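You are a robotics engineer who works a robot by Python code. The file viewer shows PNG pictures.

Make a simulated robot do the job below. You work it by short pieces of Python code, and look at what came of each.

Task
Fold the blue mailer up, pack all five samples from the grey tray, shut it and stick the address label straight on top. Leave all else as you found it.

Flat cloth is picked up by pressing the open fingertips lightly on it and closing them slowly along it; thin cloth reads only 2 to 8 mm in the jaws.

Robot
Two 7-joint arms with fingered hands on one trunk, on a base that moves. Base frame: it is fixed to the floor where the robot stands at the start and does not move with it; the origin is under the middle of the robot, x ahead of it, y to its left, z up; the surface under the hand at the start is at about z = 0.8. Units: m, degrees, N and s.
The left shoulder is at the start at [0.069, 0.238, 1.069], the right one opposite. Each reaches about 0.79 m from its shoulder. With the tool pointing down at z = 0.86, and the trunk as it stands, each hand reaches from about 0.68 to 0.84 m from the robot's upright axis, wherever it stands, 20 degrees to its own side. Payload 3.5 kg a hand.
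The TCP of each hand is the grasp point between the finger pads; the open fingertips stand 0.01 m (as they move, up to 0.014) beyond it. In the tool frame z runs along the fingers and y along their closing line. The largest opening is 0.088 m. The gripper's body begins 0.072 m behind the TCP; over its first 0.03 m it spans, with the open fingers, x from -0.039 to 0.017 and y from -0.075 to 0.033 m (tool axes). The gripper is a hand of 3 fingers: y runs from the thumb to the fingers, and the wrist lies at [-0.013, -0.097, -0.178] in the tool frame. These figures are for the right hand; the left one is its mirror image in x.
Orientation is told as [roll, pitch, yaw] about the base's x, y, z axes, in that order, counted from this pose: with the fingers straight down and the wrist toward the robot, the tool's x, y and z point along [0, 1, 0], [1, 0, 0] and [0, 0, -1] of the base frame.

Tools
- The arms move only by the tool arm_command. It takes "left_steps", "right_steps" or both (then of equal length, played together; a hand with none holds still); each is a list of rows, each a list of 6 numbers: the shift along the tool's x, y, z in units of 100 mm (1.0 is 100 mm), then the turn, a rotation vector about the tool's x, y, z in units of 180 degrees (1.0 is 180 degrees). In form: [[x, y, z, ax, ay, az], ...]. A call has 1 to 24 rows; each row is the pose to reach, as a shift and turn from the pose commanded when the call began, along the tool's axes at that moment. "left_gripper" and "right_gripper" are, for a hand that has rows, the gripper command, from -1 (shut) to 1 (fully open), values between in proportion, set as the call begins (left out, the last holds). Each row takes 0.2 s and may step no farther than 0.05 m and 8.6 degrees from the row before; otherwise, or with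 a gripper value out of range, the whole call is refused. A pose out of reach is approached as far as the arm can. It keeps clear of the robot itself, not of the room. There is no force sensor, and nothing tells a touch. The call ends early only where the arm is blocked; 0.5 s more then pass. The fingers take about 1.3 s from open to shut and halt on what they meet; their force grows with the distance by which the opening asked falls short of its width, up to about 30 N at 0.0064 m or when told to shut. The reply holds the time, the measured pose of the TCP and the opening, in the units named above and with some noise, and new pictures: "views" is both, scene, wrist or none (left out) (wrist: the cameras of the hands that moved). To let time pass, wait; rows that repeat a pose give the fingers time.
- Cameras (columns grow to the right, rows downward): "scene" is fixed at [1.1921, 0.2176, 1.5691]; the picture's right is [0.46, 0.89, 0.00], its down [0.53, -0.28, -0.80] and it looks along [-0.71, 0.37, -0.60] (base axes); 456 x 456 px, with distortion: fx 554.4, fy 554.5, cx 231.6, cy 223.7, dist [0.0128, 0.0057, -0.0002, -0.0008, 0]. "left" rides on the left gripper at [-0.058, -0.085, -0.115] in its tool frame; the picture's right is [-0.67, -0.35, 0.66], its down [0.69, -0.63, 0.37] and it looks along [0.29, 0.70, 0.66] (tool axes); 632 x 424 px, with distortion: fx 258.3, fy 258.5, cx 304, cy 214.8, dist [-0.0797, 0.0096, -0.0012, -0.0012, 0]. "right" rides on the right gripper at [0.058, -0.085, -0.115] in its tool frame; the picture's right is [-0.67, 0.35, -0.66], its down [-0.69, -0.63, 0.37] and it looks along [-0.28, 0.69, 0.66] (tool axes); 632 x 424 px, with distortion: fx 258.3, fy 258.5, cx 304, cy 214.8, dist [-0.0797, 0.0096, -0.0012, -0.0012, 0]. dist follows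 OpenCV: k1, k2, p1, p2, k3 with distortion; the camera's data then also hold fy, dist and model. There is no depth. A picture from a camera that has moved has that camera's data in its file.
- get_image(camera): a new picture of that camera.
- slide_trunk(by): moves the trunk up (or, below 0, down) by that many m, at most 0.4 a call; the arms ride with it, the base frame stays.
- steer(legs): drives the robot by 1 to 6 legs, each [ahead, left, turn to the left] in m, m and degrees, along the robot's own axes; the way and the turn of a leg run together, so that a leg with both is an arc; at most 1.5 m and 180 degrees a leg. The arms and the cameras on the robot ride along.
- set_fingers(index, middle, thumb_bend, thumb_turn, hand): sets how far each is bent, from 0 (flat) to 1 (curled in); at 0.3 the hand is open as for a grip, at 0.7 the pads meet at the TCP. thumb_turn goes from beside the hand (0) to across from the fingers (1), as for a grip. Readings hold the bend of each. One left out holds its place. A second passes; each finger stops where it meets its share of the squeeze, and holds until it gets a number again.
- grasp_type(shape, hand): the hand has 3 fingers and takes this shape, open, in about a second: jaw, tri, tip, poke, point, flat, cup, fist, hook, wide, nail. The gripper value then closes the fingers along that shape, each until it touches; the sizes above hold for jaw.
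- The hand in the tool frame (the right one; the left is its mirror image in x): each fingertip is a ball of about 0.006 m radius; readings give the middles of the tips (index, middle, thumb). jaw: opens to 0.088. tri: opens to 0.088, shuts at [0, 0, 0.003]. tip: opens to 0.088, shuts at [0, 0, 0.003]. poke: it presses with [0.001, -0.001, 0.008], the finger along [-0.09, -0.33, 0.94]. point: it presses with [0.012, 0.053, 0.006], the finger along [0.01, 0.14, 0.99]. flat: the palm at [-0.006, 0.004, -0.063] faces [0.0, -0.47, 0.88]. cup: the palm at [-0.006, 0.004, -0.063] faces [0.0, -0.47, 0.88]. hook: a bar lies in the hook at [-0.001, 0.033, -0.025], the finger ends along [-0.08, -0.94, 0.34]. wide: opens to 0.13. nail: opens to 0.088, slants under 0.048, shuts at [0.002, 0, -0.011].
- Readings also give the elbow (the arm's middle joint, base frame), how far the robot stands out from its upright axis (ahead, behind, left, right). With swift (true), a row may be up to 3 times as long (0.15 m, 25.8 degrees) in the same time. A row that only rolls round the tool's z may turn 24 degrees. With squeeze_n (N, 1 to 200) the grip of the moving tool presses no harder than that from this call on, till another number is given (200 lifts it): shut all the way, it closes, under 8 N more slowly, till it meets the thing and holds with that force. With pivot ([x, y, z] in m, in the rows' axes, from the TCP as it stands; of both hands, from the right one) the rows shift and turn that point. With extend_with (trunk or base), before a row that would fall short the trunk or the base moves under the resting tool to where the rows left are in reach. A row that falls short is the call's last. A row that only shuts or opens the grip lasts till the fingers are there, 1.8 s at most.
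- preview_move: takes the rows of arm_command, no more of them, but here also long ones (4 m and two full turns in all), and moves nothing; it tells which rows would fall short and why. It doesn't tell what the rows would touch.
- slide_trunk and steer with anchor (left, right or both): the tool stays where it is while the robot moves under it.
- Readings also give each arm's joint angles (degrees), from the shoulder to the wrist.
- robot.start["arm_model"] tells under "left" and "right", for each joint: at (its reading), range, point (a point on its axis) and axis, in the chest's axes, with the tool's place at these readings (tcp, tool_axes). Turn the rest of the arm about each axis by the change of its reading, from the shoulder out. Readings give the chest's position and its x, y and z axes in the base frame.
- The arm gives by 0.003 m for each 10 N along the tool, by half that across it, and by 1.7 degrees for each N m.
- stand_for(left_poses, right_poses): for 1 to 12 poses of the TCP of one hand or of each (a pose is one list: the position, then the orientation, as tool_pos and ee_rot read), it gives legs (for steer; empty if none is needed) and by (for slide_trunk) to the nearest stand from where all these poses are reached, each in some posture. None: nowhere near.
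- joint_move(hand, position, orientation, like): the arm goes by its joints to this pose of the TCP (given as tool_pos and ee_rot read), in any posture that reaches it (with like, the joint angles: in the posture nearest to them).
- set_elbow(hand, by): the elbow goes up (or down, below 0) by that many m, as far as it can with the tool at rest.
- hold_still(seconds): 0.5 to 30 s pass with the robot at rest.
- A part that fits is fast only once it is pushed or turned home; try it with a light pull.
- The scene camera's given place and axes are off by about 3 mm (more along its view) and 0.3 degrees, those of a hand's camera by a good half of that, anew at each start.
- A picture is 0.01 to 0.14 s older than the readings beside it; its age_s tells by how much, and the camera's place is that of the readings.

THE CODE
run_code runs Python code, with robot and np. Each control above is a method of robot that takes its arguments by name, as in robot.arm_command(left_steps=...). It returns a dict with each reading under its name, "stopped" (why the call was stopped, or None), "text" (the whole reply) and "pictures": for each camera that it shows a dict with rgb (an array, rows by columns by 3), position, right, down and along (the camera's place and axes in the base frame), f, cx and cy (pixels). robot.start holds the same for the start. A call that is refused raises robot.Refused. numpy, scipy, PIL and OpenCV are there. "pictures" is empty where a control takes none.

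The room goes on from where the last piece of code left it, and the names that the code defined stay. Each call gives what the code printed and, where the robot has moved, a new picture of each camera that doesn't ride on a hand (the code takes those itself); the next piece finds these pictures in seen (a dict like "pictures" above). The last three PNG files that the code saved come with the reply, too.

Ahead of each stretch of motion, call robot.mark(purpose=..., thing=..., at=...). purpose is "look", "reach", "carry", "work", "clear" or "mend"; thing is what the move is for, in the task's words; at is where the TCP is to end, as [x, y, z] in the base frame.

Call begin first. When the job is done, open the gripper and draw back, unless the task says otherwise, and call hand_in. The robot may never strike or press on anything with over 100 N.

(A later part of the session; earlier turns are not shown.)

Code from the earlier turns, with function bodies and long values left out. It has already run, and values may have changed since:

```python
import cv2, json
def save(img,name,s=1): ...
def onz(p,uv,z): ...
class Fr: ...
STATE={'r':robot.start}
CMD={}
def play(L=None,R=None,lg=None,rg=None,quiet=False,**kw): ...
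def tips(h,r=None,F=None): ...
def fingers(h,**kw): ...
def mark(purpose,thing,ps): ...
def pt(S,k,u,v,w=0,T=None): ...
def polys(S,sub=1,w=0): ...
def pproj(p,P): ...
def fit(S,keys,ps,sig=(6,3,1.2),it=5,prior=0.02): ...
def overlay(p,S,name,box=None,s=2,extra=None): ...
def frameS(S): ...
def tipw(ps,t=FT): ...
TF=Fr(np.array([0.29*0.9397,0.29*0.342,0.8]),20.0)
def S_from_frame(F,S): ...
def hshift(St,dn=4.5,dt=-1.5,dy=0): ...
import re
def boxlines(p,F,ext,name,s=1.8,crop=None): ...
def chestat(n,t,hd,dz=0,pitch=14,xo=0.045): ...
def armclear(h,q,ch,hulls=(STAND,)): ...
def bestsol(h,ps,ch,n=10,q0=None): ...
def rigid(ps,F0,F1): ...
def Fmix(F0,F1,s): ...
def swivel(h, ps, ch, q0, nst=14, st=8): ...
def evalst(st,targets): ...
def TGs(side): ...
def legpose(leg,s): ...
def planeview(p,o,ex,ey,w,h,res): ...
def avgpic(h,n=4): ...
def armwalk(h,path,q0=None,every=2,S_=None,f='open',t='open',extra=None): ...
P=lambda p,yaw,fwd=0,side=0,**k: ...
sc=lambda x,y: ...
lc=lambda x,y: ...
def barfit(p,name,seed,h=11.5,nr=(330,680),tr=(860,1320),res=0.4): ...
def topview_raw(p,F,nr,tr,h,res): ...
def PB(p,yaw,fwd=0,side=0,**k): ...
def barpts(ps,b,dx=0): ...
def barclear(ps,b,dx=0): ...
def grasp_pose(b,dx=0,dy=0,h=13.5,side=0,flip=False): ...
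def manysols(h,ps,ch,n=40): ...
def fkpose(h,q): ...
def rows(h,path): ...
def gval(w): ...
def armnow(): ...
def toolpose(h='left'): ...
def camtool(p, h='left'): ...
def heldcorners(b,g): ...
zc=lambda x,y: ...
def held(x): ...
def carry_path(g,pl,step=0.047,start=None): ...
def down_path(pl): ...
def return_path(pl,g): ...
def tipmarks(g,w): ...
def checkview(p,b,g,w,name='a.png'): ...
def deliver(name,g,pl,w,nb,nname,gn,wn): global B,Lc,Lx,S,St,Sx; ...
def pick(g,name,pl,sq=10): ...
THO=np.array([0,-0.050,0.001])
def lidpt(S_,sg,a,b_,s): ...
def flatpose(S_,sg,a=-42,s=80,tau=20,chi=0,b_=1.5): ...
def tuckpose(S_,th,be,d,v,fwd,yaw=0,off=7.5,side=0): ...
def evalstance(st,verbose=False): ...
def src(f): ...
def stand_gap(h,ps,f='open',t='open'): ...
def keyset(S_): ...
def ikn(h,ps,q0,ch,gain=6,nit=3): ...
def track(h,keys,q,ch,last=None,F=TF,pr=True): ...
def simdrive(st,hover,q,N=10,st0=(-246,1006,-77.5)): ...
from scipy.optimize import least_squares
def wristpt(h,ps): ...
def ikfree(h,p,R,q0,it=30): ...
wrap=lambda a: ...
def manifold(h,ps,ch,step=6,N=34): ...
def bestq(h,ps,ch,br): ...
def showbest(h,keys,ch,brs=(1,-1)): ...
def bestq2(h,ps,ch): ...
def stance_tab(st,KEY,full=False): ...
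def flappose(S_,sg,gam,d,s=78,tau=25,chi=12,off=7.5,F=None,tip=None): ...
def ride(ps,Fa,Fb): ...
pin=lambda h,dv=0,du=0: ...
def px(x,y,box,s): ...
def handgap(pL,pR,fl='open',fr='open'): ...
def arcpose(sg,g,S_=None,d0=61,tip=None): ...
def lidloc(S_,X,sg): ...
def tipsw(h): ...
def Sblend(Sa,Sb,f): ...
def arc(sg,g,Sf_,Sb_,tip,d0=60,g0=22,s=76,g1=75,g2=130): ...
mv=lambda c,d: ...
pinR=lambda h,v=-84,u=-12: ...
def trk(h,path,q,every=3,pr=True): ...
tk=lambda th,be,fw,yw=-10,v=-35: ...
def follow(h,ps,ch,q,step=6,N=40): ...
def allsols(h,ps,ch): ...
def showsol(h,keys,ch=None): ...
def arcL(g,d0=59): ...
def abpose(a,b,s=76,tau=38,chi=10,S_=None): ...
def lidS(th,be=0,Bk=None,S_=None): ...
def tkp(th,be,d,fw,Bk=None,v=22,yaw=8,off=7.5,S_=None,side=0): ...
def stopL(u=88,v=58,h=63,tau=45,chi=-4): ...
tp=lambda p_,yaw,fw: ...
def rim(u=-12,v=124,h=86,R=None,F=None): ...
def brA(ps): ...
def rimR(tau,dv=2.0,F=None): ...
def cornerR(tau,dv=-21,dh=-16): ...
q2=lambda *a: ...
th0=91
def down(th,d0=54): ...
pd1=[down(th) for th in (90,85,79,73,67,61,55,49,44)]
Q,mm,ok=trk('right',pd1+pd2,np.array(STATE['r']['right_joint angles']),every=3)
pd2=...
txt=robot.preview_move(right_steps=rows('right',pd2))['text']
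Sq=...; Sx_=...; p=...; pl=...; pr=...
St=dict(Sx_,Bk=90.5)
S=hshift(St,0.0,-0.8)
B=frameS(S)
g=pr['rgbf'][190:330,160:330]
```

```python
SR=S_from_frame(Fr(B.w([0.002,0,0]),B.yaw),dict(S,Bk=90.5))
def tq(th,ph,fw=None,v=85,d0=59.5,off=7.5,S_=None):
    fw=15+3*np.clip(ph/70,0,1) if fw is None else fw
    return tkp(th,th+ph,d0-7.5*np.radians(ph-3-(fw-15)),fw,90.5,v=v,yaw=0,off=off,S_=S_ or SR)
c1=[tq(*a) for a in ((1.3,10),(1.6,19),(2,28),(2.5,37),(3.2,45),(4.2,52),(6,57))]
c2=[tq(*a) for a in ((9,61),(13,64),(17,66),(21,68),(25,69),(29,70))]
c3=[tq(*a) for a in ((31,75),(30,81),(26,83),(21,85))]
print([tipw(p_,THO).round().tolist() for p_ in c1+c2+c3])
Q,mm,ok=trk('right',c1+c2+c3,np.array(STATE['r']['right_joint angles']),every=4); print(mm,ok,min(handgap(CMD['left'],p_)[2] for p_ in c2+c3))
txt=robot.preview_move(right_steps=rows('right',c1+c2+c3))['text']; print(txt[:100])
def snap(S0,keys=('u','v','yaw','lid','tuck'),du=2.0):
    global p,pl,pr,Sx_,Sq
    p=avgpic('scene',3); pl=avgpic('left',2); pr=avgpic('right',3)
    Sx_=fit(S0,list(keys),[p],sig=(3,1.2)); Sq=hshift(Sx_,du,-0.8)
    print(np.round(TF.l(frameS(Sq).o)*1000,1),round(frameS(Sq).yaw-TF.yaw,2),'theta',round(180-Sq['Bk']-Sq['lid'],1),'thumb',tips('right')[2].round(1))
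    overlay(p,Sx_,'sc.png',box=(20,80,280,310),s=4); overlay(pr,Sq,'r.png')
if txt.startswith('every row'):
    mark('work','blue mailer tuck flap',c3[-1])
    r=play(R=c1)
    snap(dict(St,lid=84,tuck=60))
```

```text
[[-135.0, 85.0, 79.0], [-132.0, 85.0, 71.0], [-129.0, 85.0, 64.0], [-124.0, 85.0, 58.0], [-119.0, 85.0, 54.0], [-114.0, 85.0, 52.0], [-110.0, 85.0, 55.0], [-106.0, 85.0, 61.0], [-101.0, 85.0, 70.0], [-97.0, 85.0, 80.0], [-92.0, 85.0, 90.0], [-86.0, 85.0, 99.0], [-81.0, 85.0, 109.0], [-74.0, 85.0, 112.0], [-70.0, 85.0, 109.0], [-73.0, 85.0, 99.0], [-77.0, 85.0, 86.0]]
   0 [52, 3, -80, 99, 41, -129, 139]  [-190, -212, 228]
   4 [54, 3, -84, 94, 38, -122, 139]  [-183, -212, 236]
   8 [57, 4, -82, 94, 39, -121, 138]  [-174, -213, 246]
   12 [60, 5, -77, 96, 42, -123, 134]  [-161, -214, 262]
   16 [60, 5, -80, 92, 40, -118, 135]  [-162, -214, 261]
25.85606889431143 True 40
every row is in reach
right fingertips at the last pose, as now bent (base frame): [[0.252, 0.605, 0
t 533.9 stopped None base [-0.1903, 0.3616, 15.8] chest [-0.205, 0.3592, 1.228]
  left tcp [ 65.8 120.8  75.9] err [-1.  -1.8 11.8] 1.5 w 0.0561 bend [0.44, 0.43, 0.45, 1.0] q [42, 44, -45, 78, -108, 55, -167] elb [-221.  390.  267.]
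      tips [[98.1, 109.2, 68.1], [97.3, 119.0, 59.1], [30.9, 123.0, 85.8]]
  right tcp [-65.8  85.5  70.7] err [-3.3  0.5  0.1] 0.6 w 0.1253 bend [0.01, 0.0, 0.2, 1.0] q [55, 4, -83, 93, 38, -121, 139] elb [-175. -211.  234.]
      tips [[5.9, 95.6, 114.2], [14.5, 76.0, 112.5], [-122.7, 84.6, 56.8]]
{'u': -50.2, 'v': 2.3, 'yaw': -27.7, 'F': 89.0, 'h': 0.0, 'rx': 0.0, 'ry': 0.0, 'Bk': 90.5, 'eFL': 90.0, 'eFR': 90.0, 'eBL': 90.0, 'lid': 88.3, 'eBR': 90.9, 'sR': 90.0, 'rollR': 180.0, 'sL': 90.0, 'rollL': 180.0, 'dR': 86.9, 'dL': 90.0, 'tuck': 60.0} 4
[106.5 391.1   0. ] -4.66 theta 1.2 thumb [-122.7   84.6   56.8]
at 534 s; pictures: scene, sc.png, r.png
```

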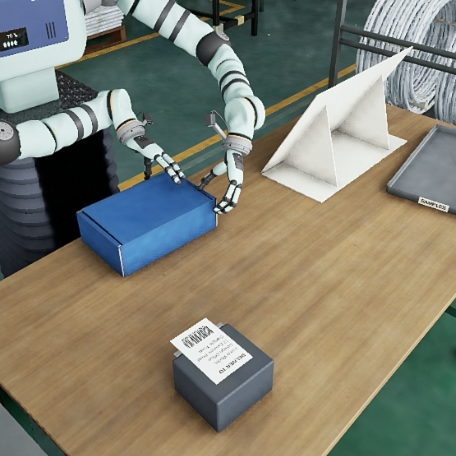

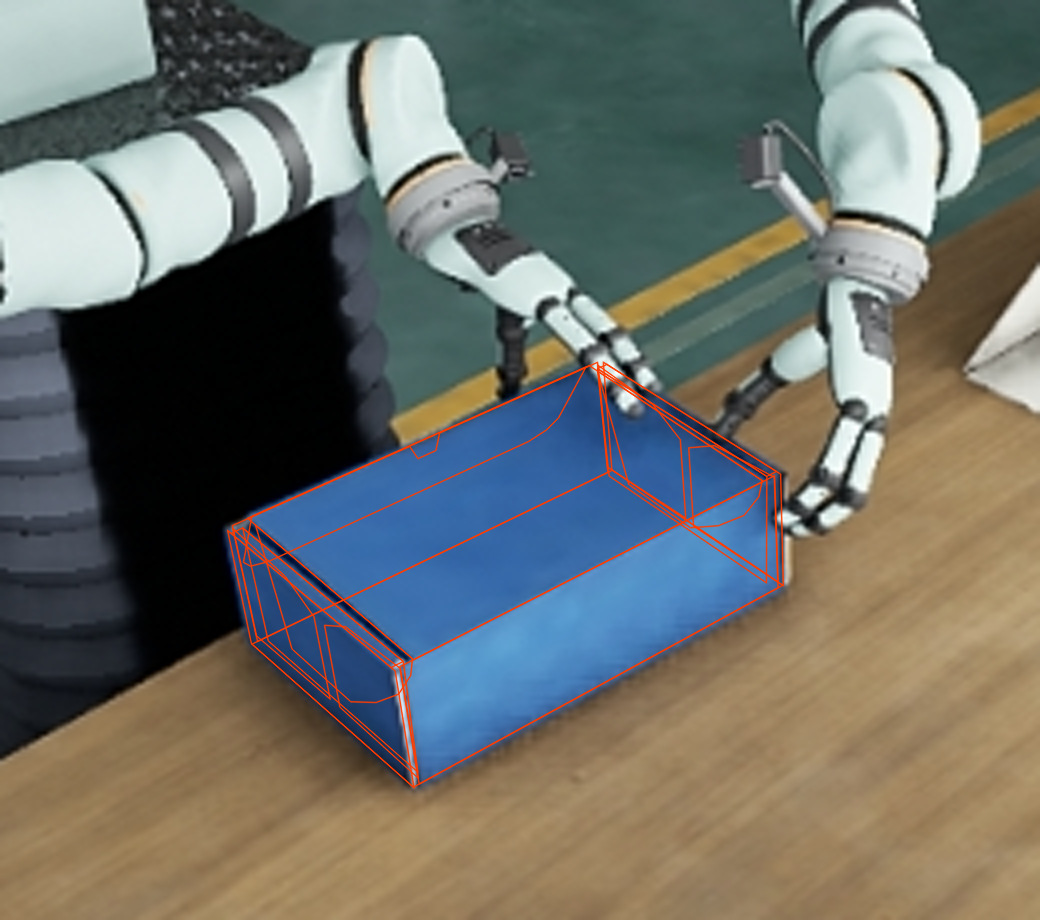

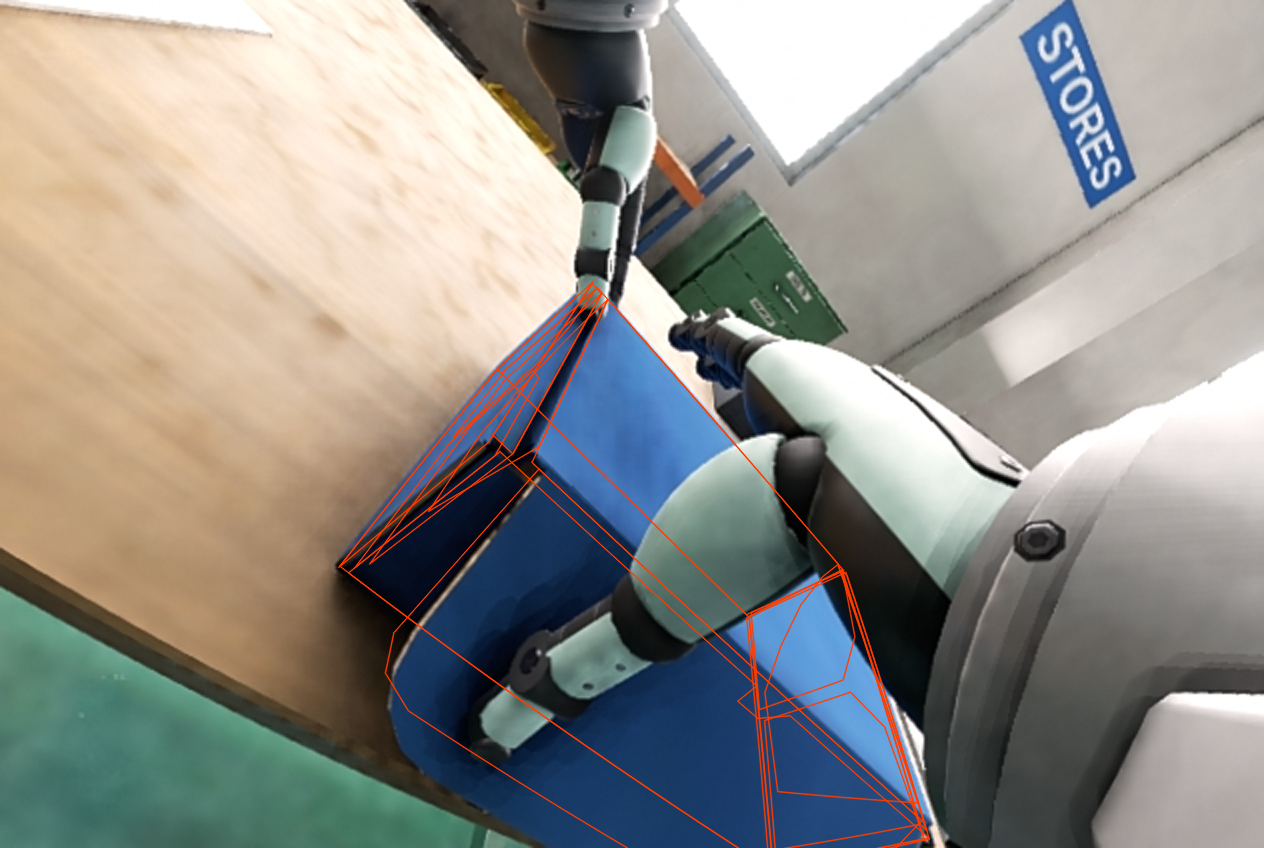

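```python
def livetips(h,F=None):
    t=robot.preview_move(**{h+'_steps':[[0,0,0,0,0,0]]})['text']
    m=re.search(h+r' fingertips at the last pose[^:]*: (\[\[.*?\]\])',t); return ((F or B).l(np.array(json.loads(m.group(1))))*1000).round(1)
print(STATE['r']['right_fingertips'],livetips('right'))
pr=avgpic('right',3)
def tuckfit(pr,pts,th,be,S_=None,du=0):
    S_=S_ or SR; pts=np.array(q2(*pts))
    def f(x):
        S2_=lidS(x[0],x[1],90.5,S_); V=polys(S2_,2,-1.0)['tuck']; L_=pproj(pr,V); L2=np.roll(L_,-1,0); o=[]
        for q in pts:
            d=L2-L_; t=np.clip(((q-L_)*d).sum(1)/np.maximum((d*d).sum(1),1e-9),0,1); o.append(np.linalg.norm(L_+t[:,None]*d-q,axis=1).min())
        return o
    s_=least_squares(f,[th,be]); return s_.x.round(1),np.round(s_.fun,1)
print(tuckfit(pr,[(541,473),(470,560),(400,660),(392,725),(430,778),(480,810),(600,515),(820,720),(900,790)],3,45))
overlay(pr,lidS(2.5,44,90.5,SR),'r.png')
```

```text
[[0.0097, 0.0813, -0.0208], [-0.0099, 0.0889, -0.0166], [-0.0007, -0.0585, -0.0032]] [[   9.2   95.4  113. ]
 [  18.3   75.3  111. ]
 [-118.1   84.1   54. ]]
(array([ 2. , 38.5]), array([1.5, 1.7, 0.8, 0. , 0.4, 1.1, 0.2, 0.4, 1.8]))
at 534 s; pictures: scene, r.png
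```

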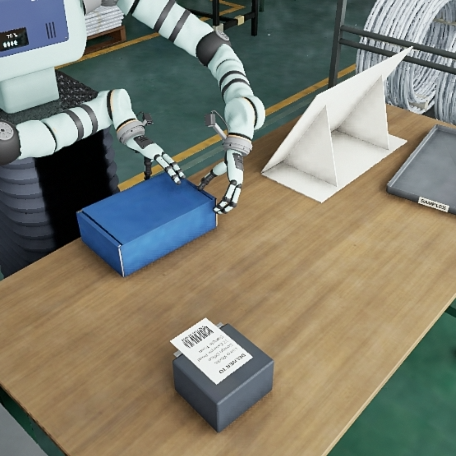

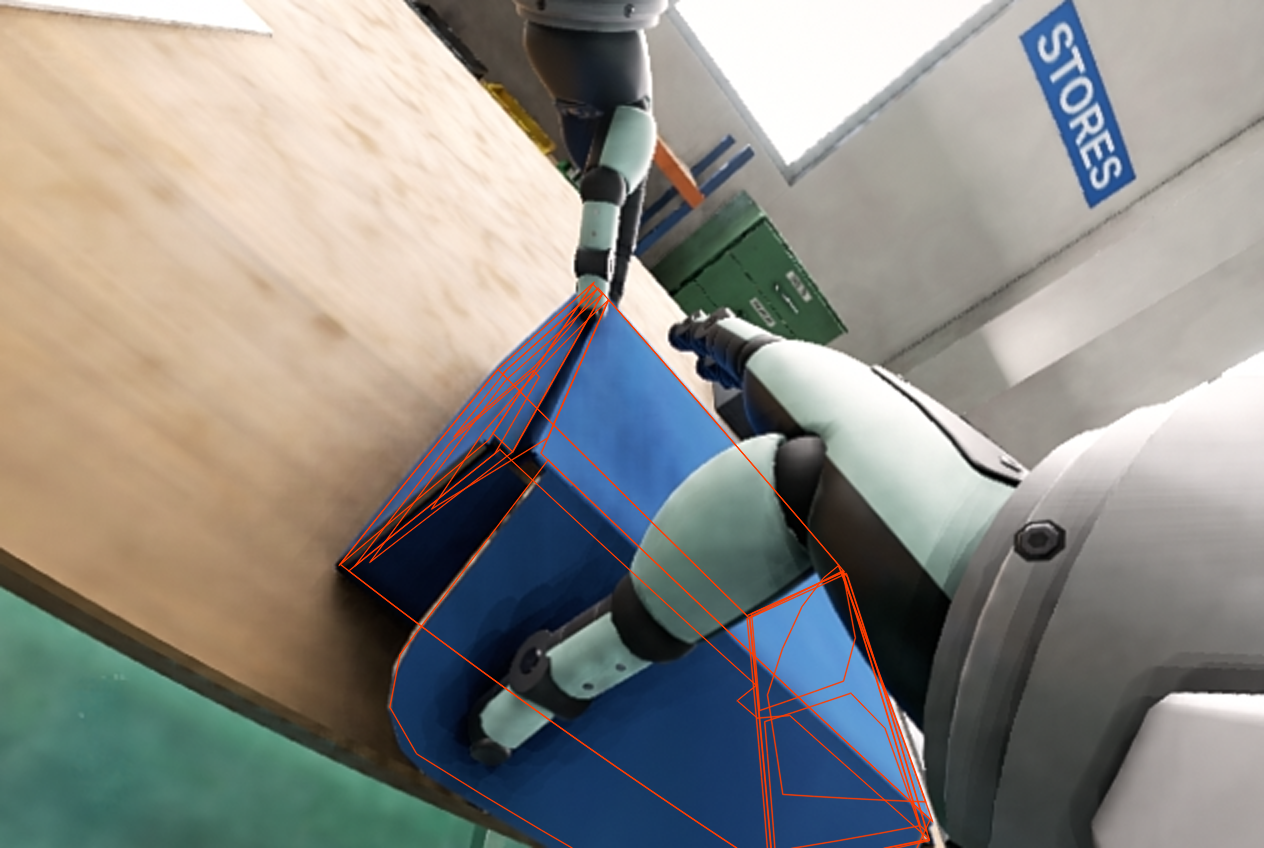

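```python
def tqc(th,ph,cy,cz=2.5,**k):
    ps=tq(th,ph,**k); return (ps[0]+ps[1]@np.array([0,cy,cz])/1000,ps[1])
def thumbstate():
    r=STATE['r']; t=tipsw('right')[2]; nom=CMD['right'][0]+CMD['right'][1]@THO
    print('thumb',(B.l(t)*1000).round(1),'give(tool)',(CMD['right'][1].T@(t-nom)*1000).round(1),r['right_fingertips'][2],r['right_bend'])
thumbstate()
c2=[tqc(*a) for a in ((3.2,45,14,5),(4.2,52,16,5),(6,57,18,5),(9,61,19.5,4),(13,64,21,3))]
r=play(R=c2); thumbstate()
snap(dict(St,lid=77,tuck=75),keys=('u','v','yaw','lid'))
overlay(pr,lidS(13,77,90.5,SR),'r.png')
```

```text
thumb [-122.7   84.6   56.8] give(tool) [ -0.4 -11.6  -5.9] [-0.0007, -0.0585, -0.0032] [0.01, 0.0, 0.2, 1.0]
t 535.4 stopped None base [-0.1902, 0.3616, 15.8] chest [-0.2046, 0.3595, 1.2285]
  left tcp [ 66.7 121.   75.5] err [-0.1 -1.5 11.4] 1.5 w 0.0582 bend [0.44, 0.43, 0.43, 0.99] q [42, 44, -45, 78, -108, 55, -167] elb [-219.  387.  267.]
      tips [[99.0, 109.5, 67.7], [98.2, 119.3, 58.7], [31.6, 122.6, 85.5]]
  right tcp [-35.7  87.4  89.9] err [-2.8  2.4 -0.1] 0.7 w 0.1286 bend [0.01, 0.0, 0.16, 1.0] q [59, 5, -81, 92, 40, -118, 135] elb [-161. -213.  254.]
      tips [[35.8, 97.2, 133.7], [44.3, 77.6, 131.9], [-95.5, 87.0, 76.1]]
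thumb [-95.5  87.   76.1] give(tool) [  2.  -13.9  -6.9] [-0.0004, -0.0612, -0.0044] [0.01, 0.0, 0.16, 1.0]
{'u': -50.3, 'v': 2.1, 'yaw': -28.3, 'F': 89.0, 'h': 0.0, 'rx': 0.0, 'ry': 0.0, 'Bk': 90.5, 'eFL': 90.0, 'eFR': 90.0, 'eBL': 90.0, 'lid': 86.4, 'eBR': 90.9, 'sR': 90.0, 'rollR': 180.0, 'sL': 90.0, 'rollL': 180.0, 'dR': 86.9, 'dL': 90.0, 'tuck': 75.0} 5
[106.5 390.9   0. ] -5.25 theta 3.1 thumb [-95.5  87.   76.1]
at 535 s; pictures: scene, sc.png, r.png
```

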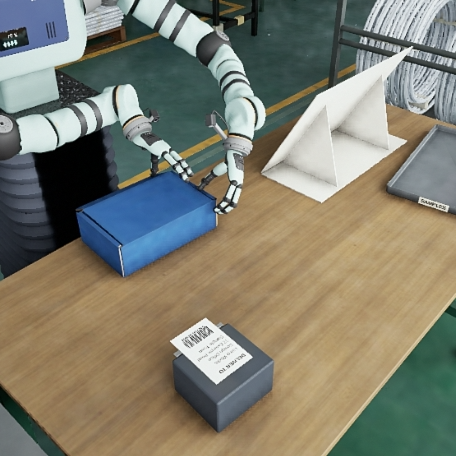

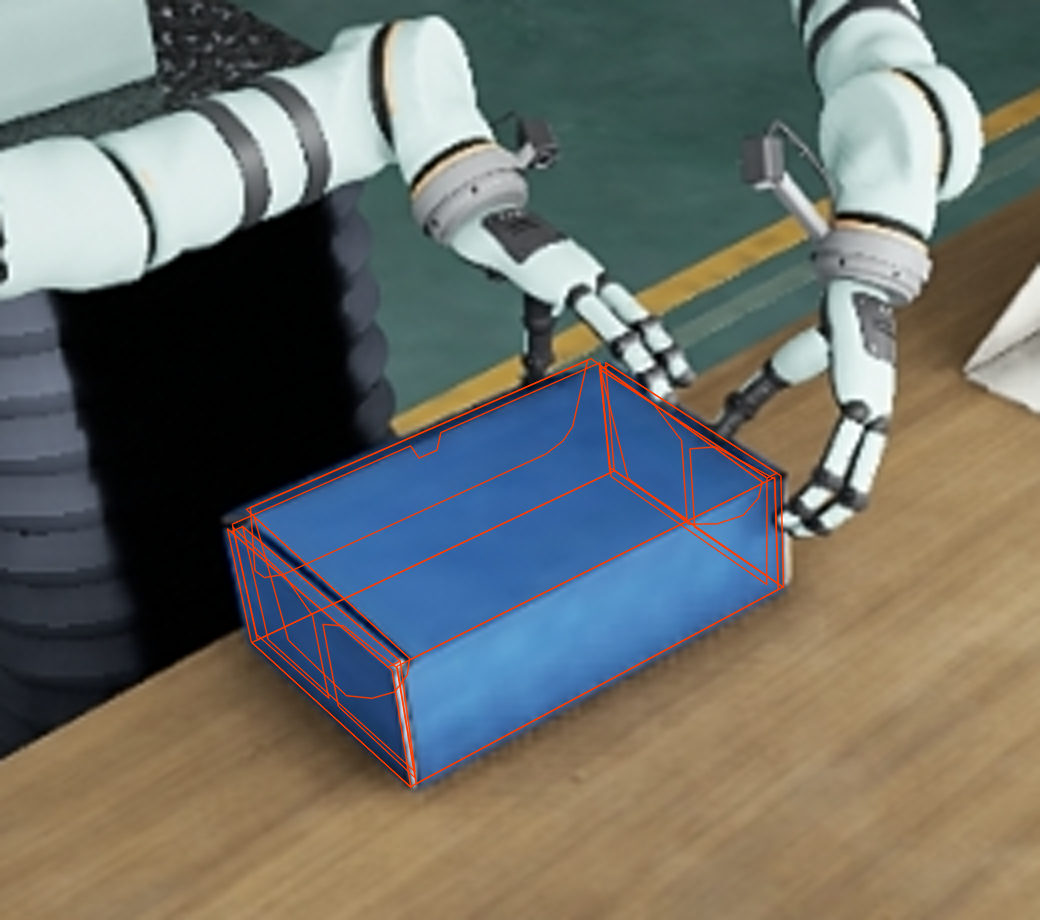

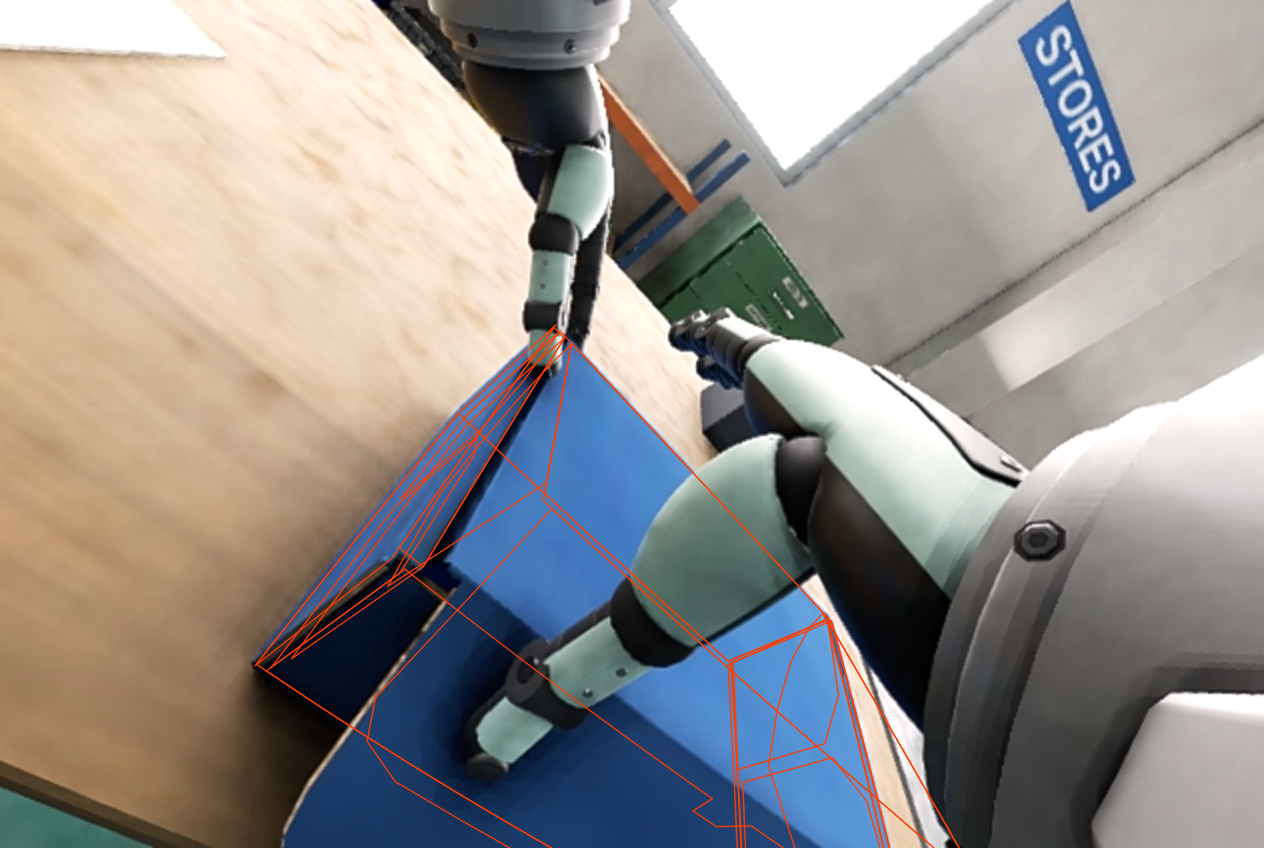

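```python
print(tuckfit(pr,[(447,597),(380,690),(300,800),(285,840),(460,572),(600,680),(800,820)],3,38))
def thp(u,h,fw,v=84): return PB((u,v,h),0,fw,tip=THO)
print(tipw(CMD['right'],THO).round(1))
c2=[thp(*a) for a in ((-92,72,19),(-104,66,20.5),(-116,58,22),(-125,50,23.5),(-129,42,25),(-129,34,26),(-127,28,26))]
txt=robot.preview_move(right_steps=rows('right',c2))['text']; print(txt[:100])
if txt.startswith('every row'):
    mark('mend','blue mailer tuck flap',c2[-1])
    r=play(R=c2); thumbstate()
    snap(dict(St,lid=86,tuck=48),keys=('u','v','yaw','lid'))
    overlay(pr,lidS(3,47,90.5,SR),'r.png')
    g=pr['rgbf'][250:424,150:370]; save(np.clip((g/255)**0.7*290,0,255),'r2.png',4.5)
```

```text
(array([ 3.4, 45.4]), array([1.8, 0.6, 0.5, 0.1, 4.1, 0.7, 3.7]))
[-80.2  85.   73.8]
every row is in reach
right fingertips at the last pose, as now bent (base frame): [[0.194, 0.589, 0
t 537.3 stopped None base [-0.1903, 0.3616, 15.8] chest [-0.2022, 0.3599, 1.2279]
  left tcp [ 68.5 119.7  75.6] err [ 1.7 -2.8 11.5] 1.4 w 0.0573 bend [0.44, 0.43, 0.44, 0.99] q [42, 44, -45, 78, -108, 55, -167] elb [-219.  387.  267.]
      tips [[100.9, 108.2, 67.8], [100.1, 118.0, 58.9], [32.6, 122.1, 85.4]]
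  right tcp [-84.   85.6  49.5] err [-1.5  1.6 -1.3] 0.3 w 0.1203 bend [0.01, 0.0, 0.26, 1.0] q [51, 1, -91, 91, 28, -125, 146] elb [-196. -204.  220.]
      tips [[-19.7, 95.2, 103.5], [-11.1, 75.6, 103.0], [-132.1, 84.5, 26.4]]
thumb [-132.1   84.5   26.4] give(tool) [ 0.5 -5.3 -0.8] [-0.0011, -0.0534, -0.0001] [0.01, 0.0, 0.26, 1.0]
{'u': -50.0, 'v': 2.1, 'yaw': -27.9, 'F': 89.0, 'h': 0.0, 'rx': 0.0, 'ry': 0.0, 'Bk': 90.5, 'eFL': 90.0, 'eFR': 90.0, 'eBL': 90.0, 'lid': 88.3, 'eBR': 90.9, 'sR': 90.0, 'rollR': 180.0, 'sL': 90.0, 'rollL': 180.0, 'dR': 86.9, 'dL': 90.0, 'tuck': 48.0} 3
[106.8 391.    0. ] -4.9 theta 1.2 thumb [-132.1   84.5   26.4]
at 537 s; pictures: scene, sc.png, r.png, r2.png
```

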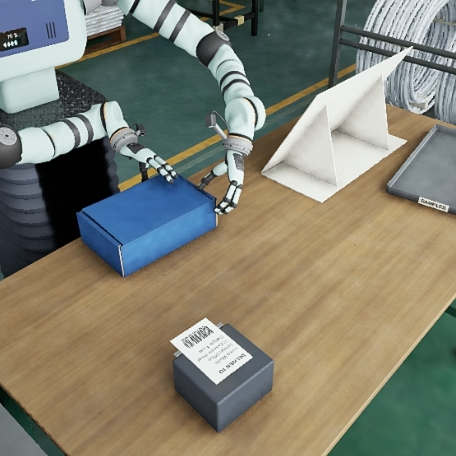

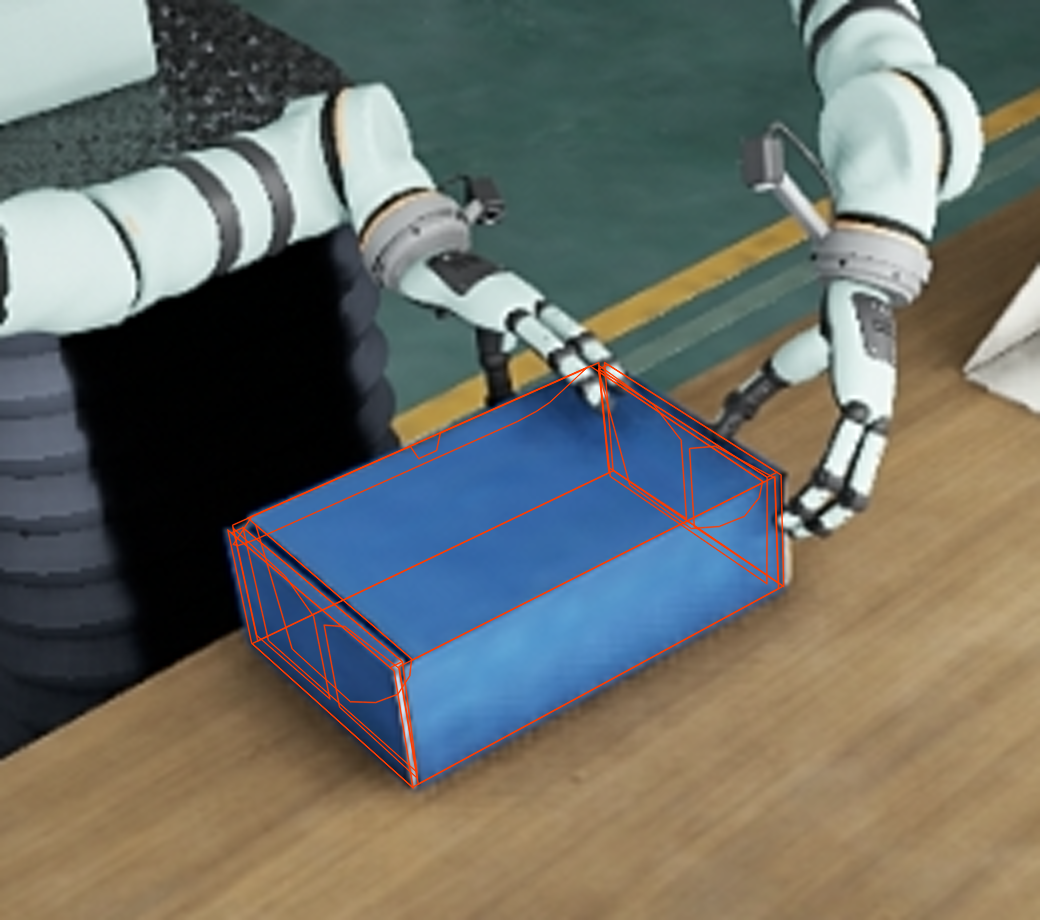

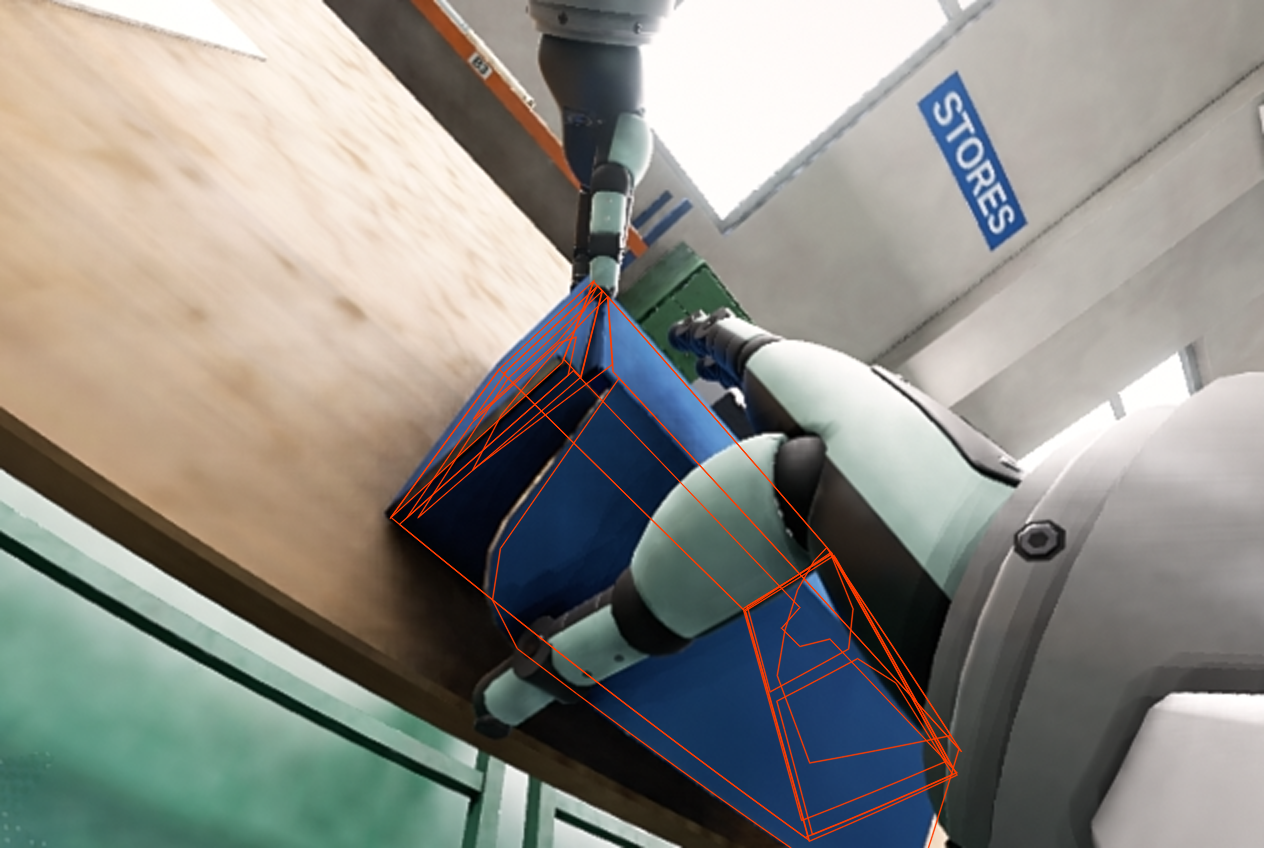

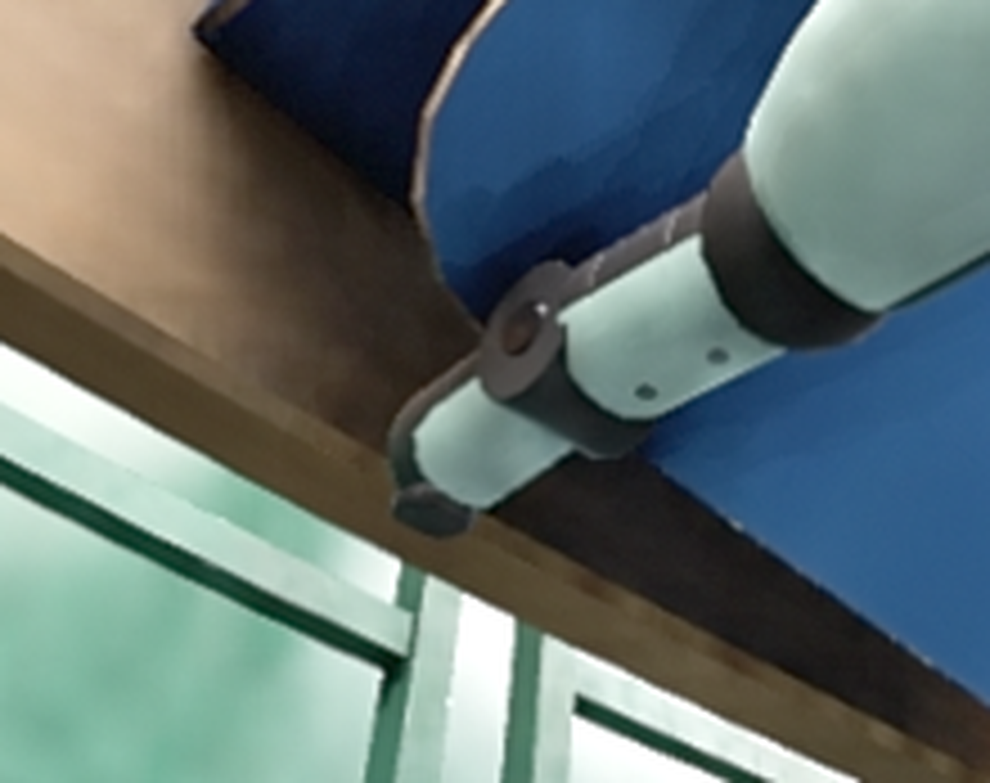

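```python
def Ept(th,ph,S_=None): return (B.l(pt(lidS(th,th+ph,90.5,S_ or SR),'tuck',384,84,-1.5))*1000)[[0,2]]
E0=Ept(2.5,44.5); off0=tips('right')[2][[0,2]]-E0; print(E0.round(1),off0.round(1))
def eq(th,ph,give,fw,off=None):
    c=Ept(th,ph)+(off0 if off is None else off); return thp(c[0]+give,c[1]+0.5,fw)
c2=[eq(*a) for a in ((3.2,48,10,26.5),(5,53,13,27),(9,57,14,27.5),(14,60,15,28),(19,62,16,28.5),(24,63,16.5,29))]
c3=[eq(*a) for a in ((30,64,17,29.5),(35,67,18,30),(38,73,19,31),(39,80,20,32),(39,86,21,33))]
print([tipw(p_,THO).round().tolist() for p_ in c2+c3],min(handgap(CMD['left'],p_)[2] for p_ in c2+c3))
txt=robot.preview_move(right_steps=rows('right',c2+c3))['text']; print(txt[:100])
if txt.startswith('every row'):
    mark('work','blue mailer tuck flap',c3[-1])
    r=play(R=c2); thumbstate()
    snap(dict(St,lid=66,tuck=85),keys=('u','v','yaw','lid'))
    overlay(pr,lidS(180-90.5-Sx_['lid'],86,90.5,SR),'r.png')
```

```text
[-127.9   35.9] [-4.2 -9.5]
[[-119.0, 84.0, 26.0], [-111.0, 84.0, 27.0], [-104.0, 84.0, 34.0], [-98.0, 84.0, 46.0], [-91.0, 84.0, 57.0], [-84.0, 84.0, 70.0], [-75.0, 84.0, 83.0], [-63.0, 84.0, 93.0], [-50.0, 84.0, 97.0], [-39.0, 84.0, 97.0], [-31.0, 84.0, 96.0]] 40
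every row is in reach
right fingertips at the last pose, as now bent (base frame): [[0.277, 0.611, 0
t 539.0 stopped None base [-0.1902, 0.3616, 15.8] chest [-0.2019, 0.3601, 1.228]
  left tcp [ 68.7 119.8  75.6] err [ 1.8 -2.8 11.5] 1.6 w 0.0579 bend [0.44, 0.43, 0.44, 0.99] q [42, 44, -45, 78, -108, 55, -167] elb [-219.  387.  267.]
      tips [[101.0, 108.2, 67.7], [100.2, 118.0, 58.8], [33.4, 121.5, 85.4]]
  right tcp [-39.9  84.7  92.9] err [ 0.8  0.7 -1.7] 0.3 w 0.1219 bend [0.01, 0.0, 0.24, 1.0] q [58, 4, -87, 93, 30, -124, 143] elb [-172. -211.  245.]
      tips [[21.1, 94.8, 150.5], [29.8, 75.3, 150.6], [-87.1, 83.8, 67.2]]
thumb [-87.1  83.8  67.2] give(tool) [-0.2 -3.9  0.5] [-0.0006, -0.0538, -0.0004] [0.01, 0.0, 0.24, 1.0]
{'u': -48.9, 'v': 2.2, 'yaw': -27.8, 'F': 89.0, 'h': 0.0, 'rx': 0.0, 'ry': 0.0, 'Bk': 90.5, 'eFL': 90.0, 'eFR': 90.0, 'eBL': 90.0, 'lid': 67.1, 'eBR': 90.9, 'sR': 90.0, 'rollR': 180.0, 'sL': 90.0, 'rollL': 180.0, 'dR': 86.9, 'dL': 90.0, 'tuck': 85.0} 10
[107.8 391.5   0. ] -4.76 theta 22.4 thumb [-87.1  83.8  67.2]
at 539 s; pictures: scene, sc.png, r.png
```

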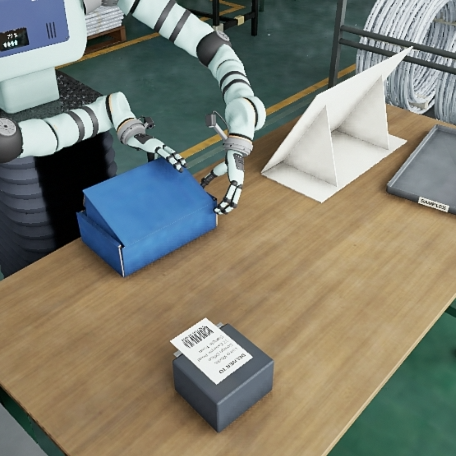

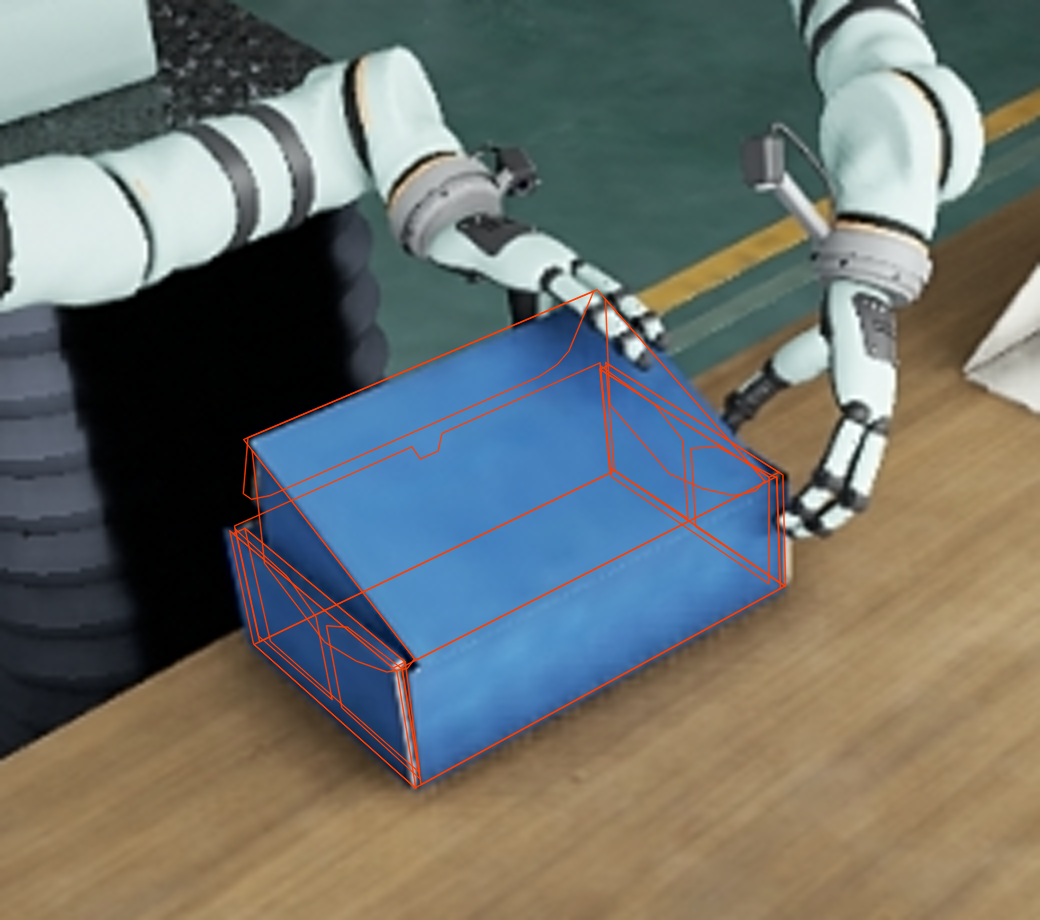

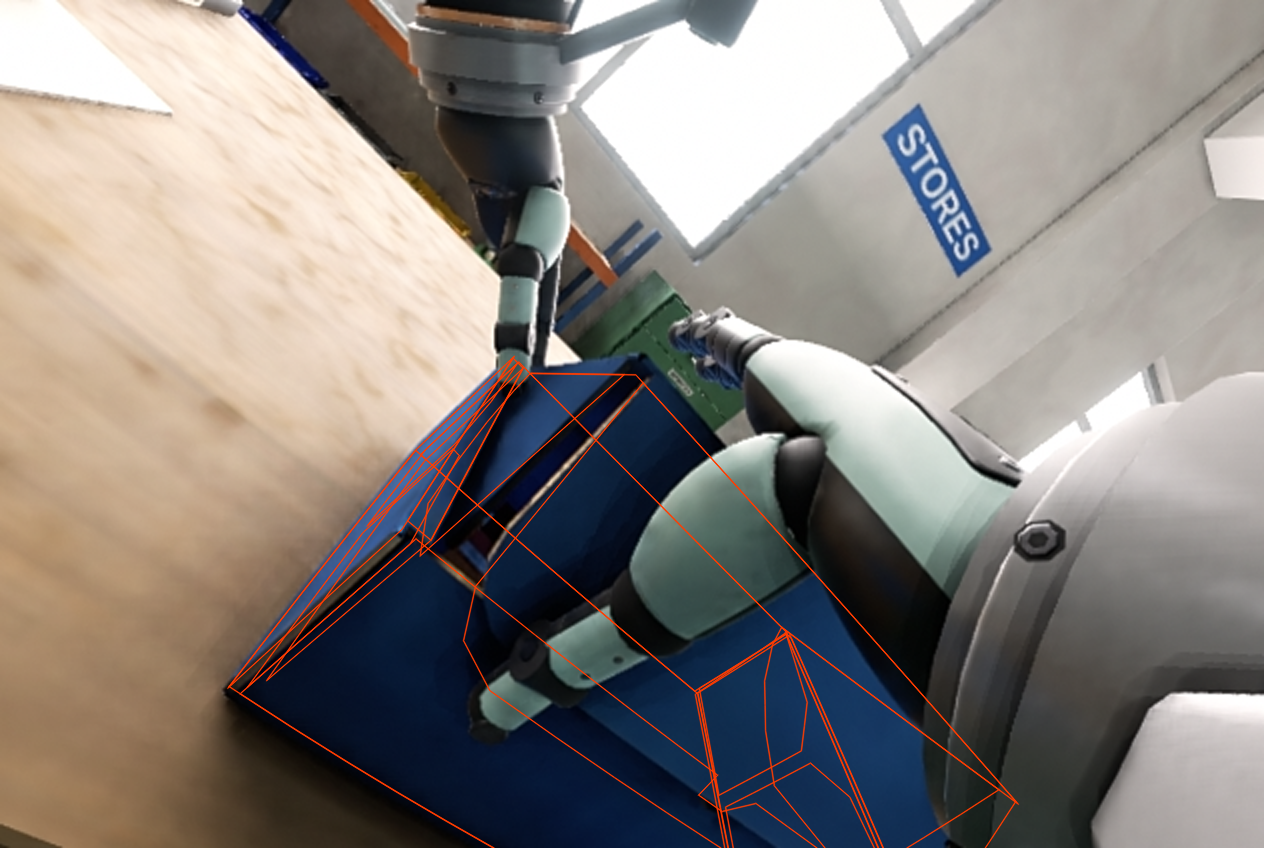

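```python
def tuckfit3(pr,pts,x0,S_=None,w=0.0):
    S_=S_ or SR; pts=np.array(q2(*pts))
    def f(x):
        S2_=lidS(x[0],x[1],x[2],S_); V=polys(S2_,2,-1.0)['tuck']; L_=pproj(pr,V); L2=np.roll(L_,-1,0); o=[]
        for q in pts:
            d=L2-L_; t=np.clip(((q-L_)*d).sum(1)/np.maximum((d*d).sum(1),1e-9),0,1); o.append(np.linalg.norm(L_+t[:,None]*d-q,axis=1).min())
        return o+[w*(x[2]-x0[2])]
    s_=least_squares(f,x0); return s_.x.round(1),np.round(s_.fun,1)
print(tuckfit3(pr,[(650,378),(580,452),(505,535),(484,585),(492,640),(580,708),(650,760),(760,840),(690,410),(722,445)],[25,92,88],w=0.1))
Sx_=fit(dict(Sx_,Bk=87,lid=68,tuck=92),['u','v','yaw','Bk','lid'],[p],sig=(3,1.2)); print('theta',180-Sx_['Bk']-Sx_['lid'])
overlay(pl,hshift(Sx_,0,-0.8),'l.png')
g=pr['rgbf'][160:424,180:420]; save(np.clip((g/255)**0.55*300,0,255),'r2.png',4)
```

```text
(array([23.8, 96.2, 89.7]), array([1. , 0.3, 0.4, 2. , 0.8, 0.9, 0.4, 0.7, 0.7, 0.3, 0.2]))
{'u': -50.0, 'v': 2.0, 'yaw': -27.9, 'F': 89.0, 'h': 0.0, 'rx': 0.0, 'ry': 0.0, 'Bk': 83.4, 'eFL': 90.0, 'eFR': 90.0, 'eBL': 90.0, 'lid': 71.1, 'eBR': 90.9, 'sR': 90.0, 'rollR': 180.0, 'sL': 90.0, 'rollL': 180.0, 'dR': 86.9, 'dL': 90.0, 'tuck': 92.0} 4
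theta 25.475775515634453
at 539 s; pictures: l.png, r2.png
```

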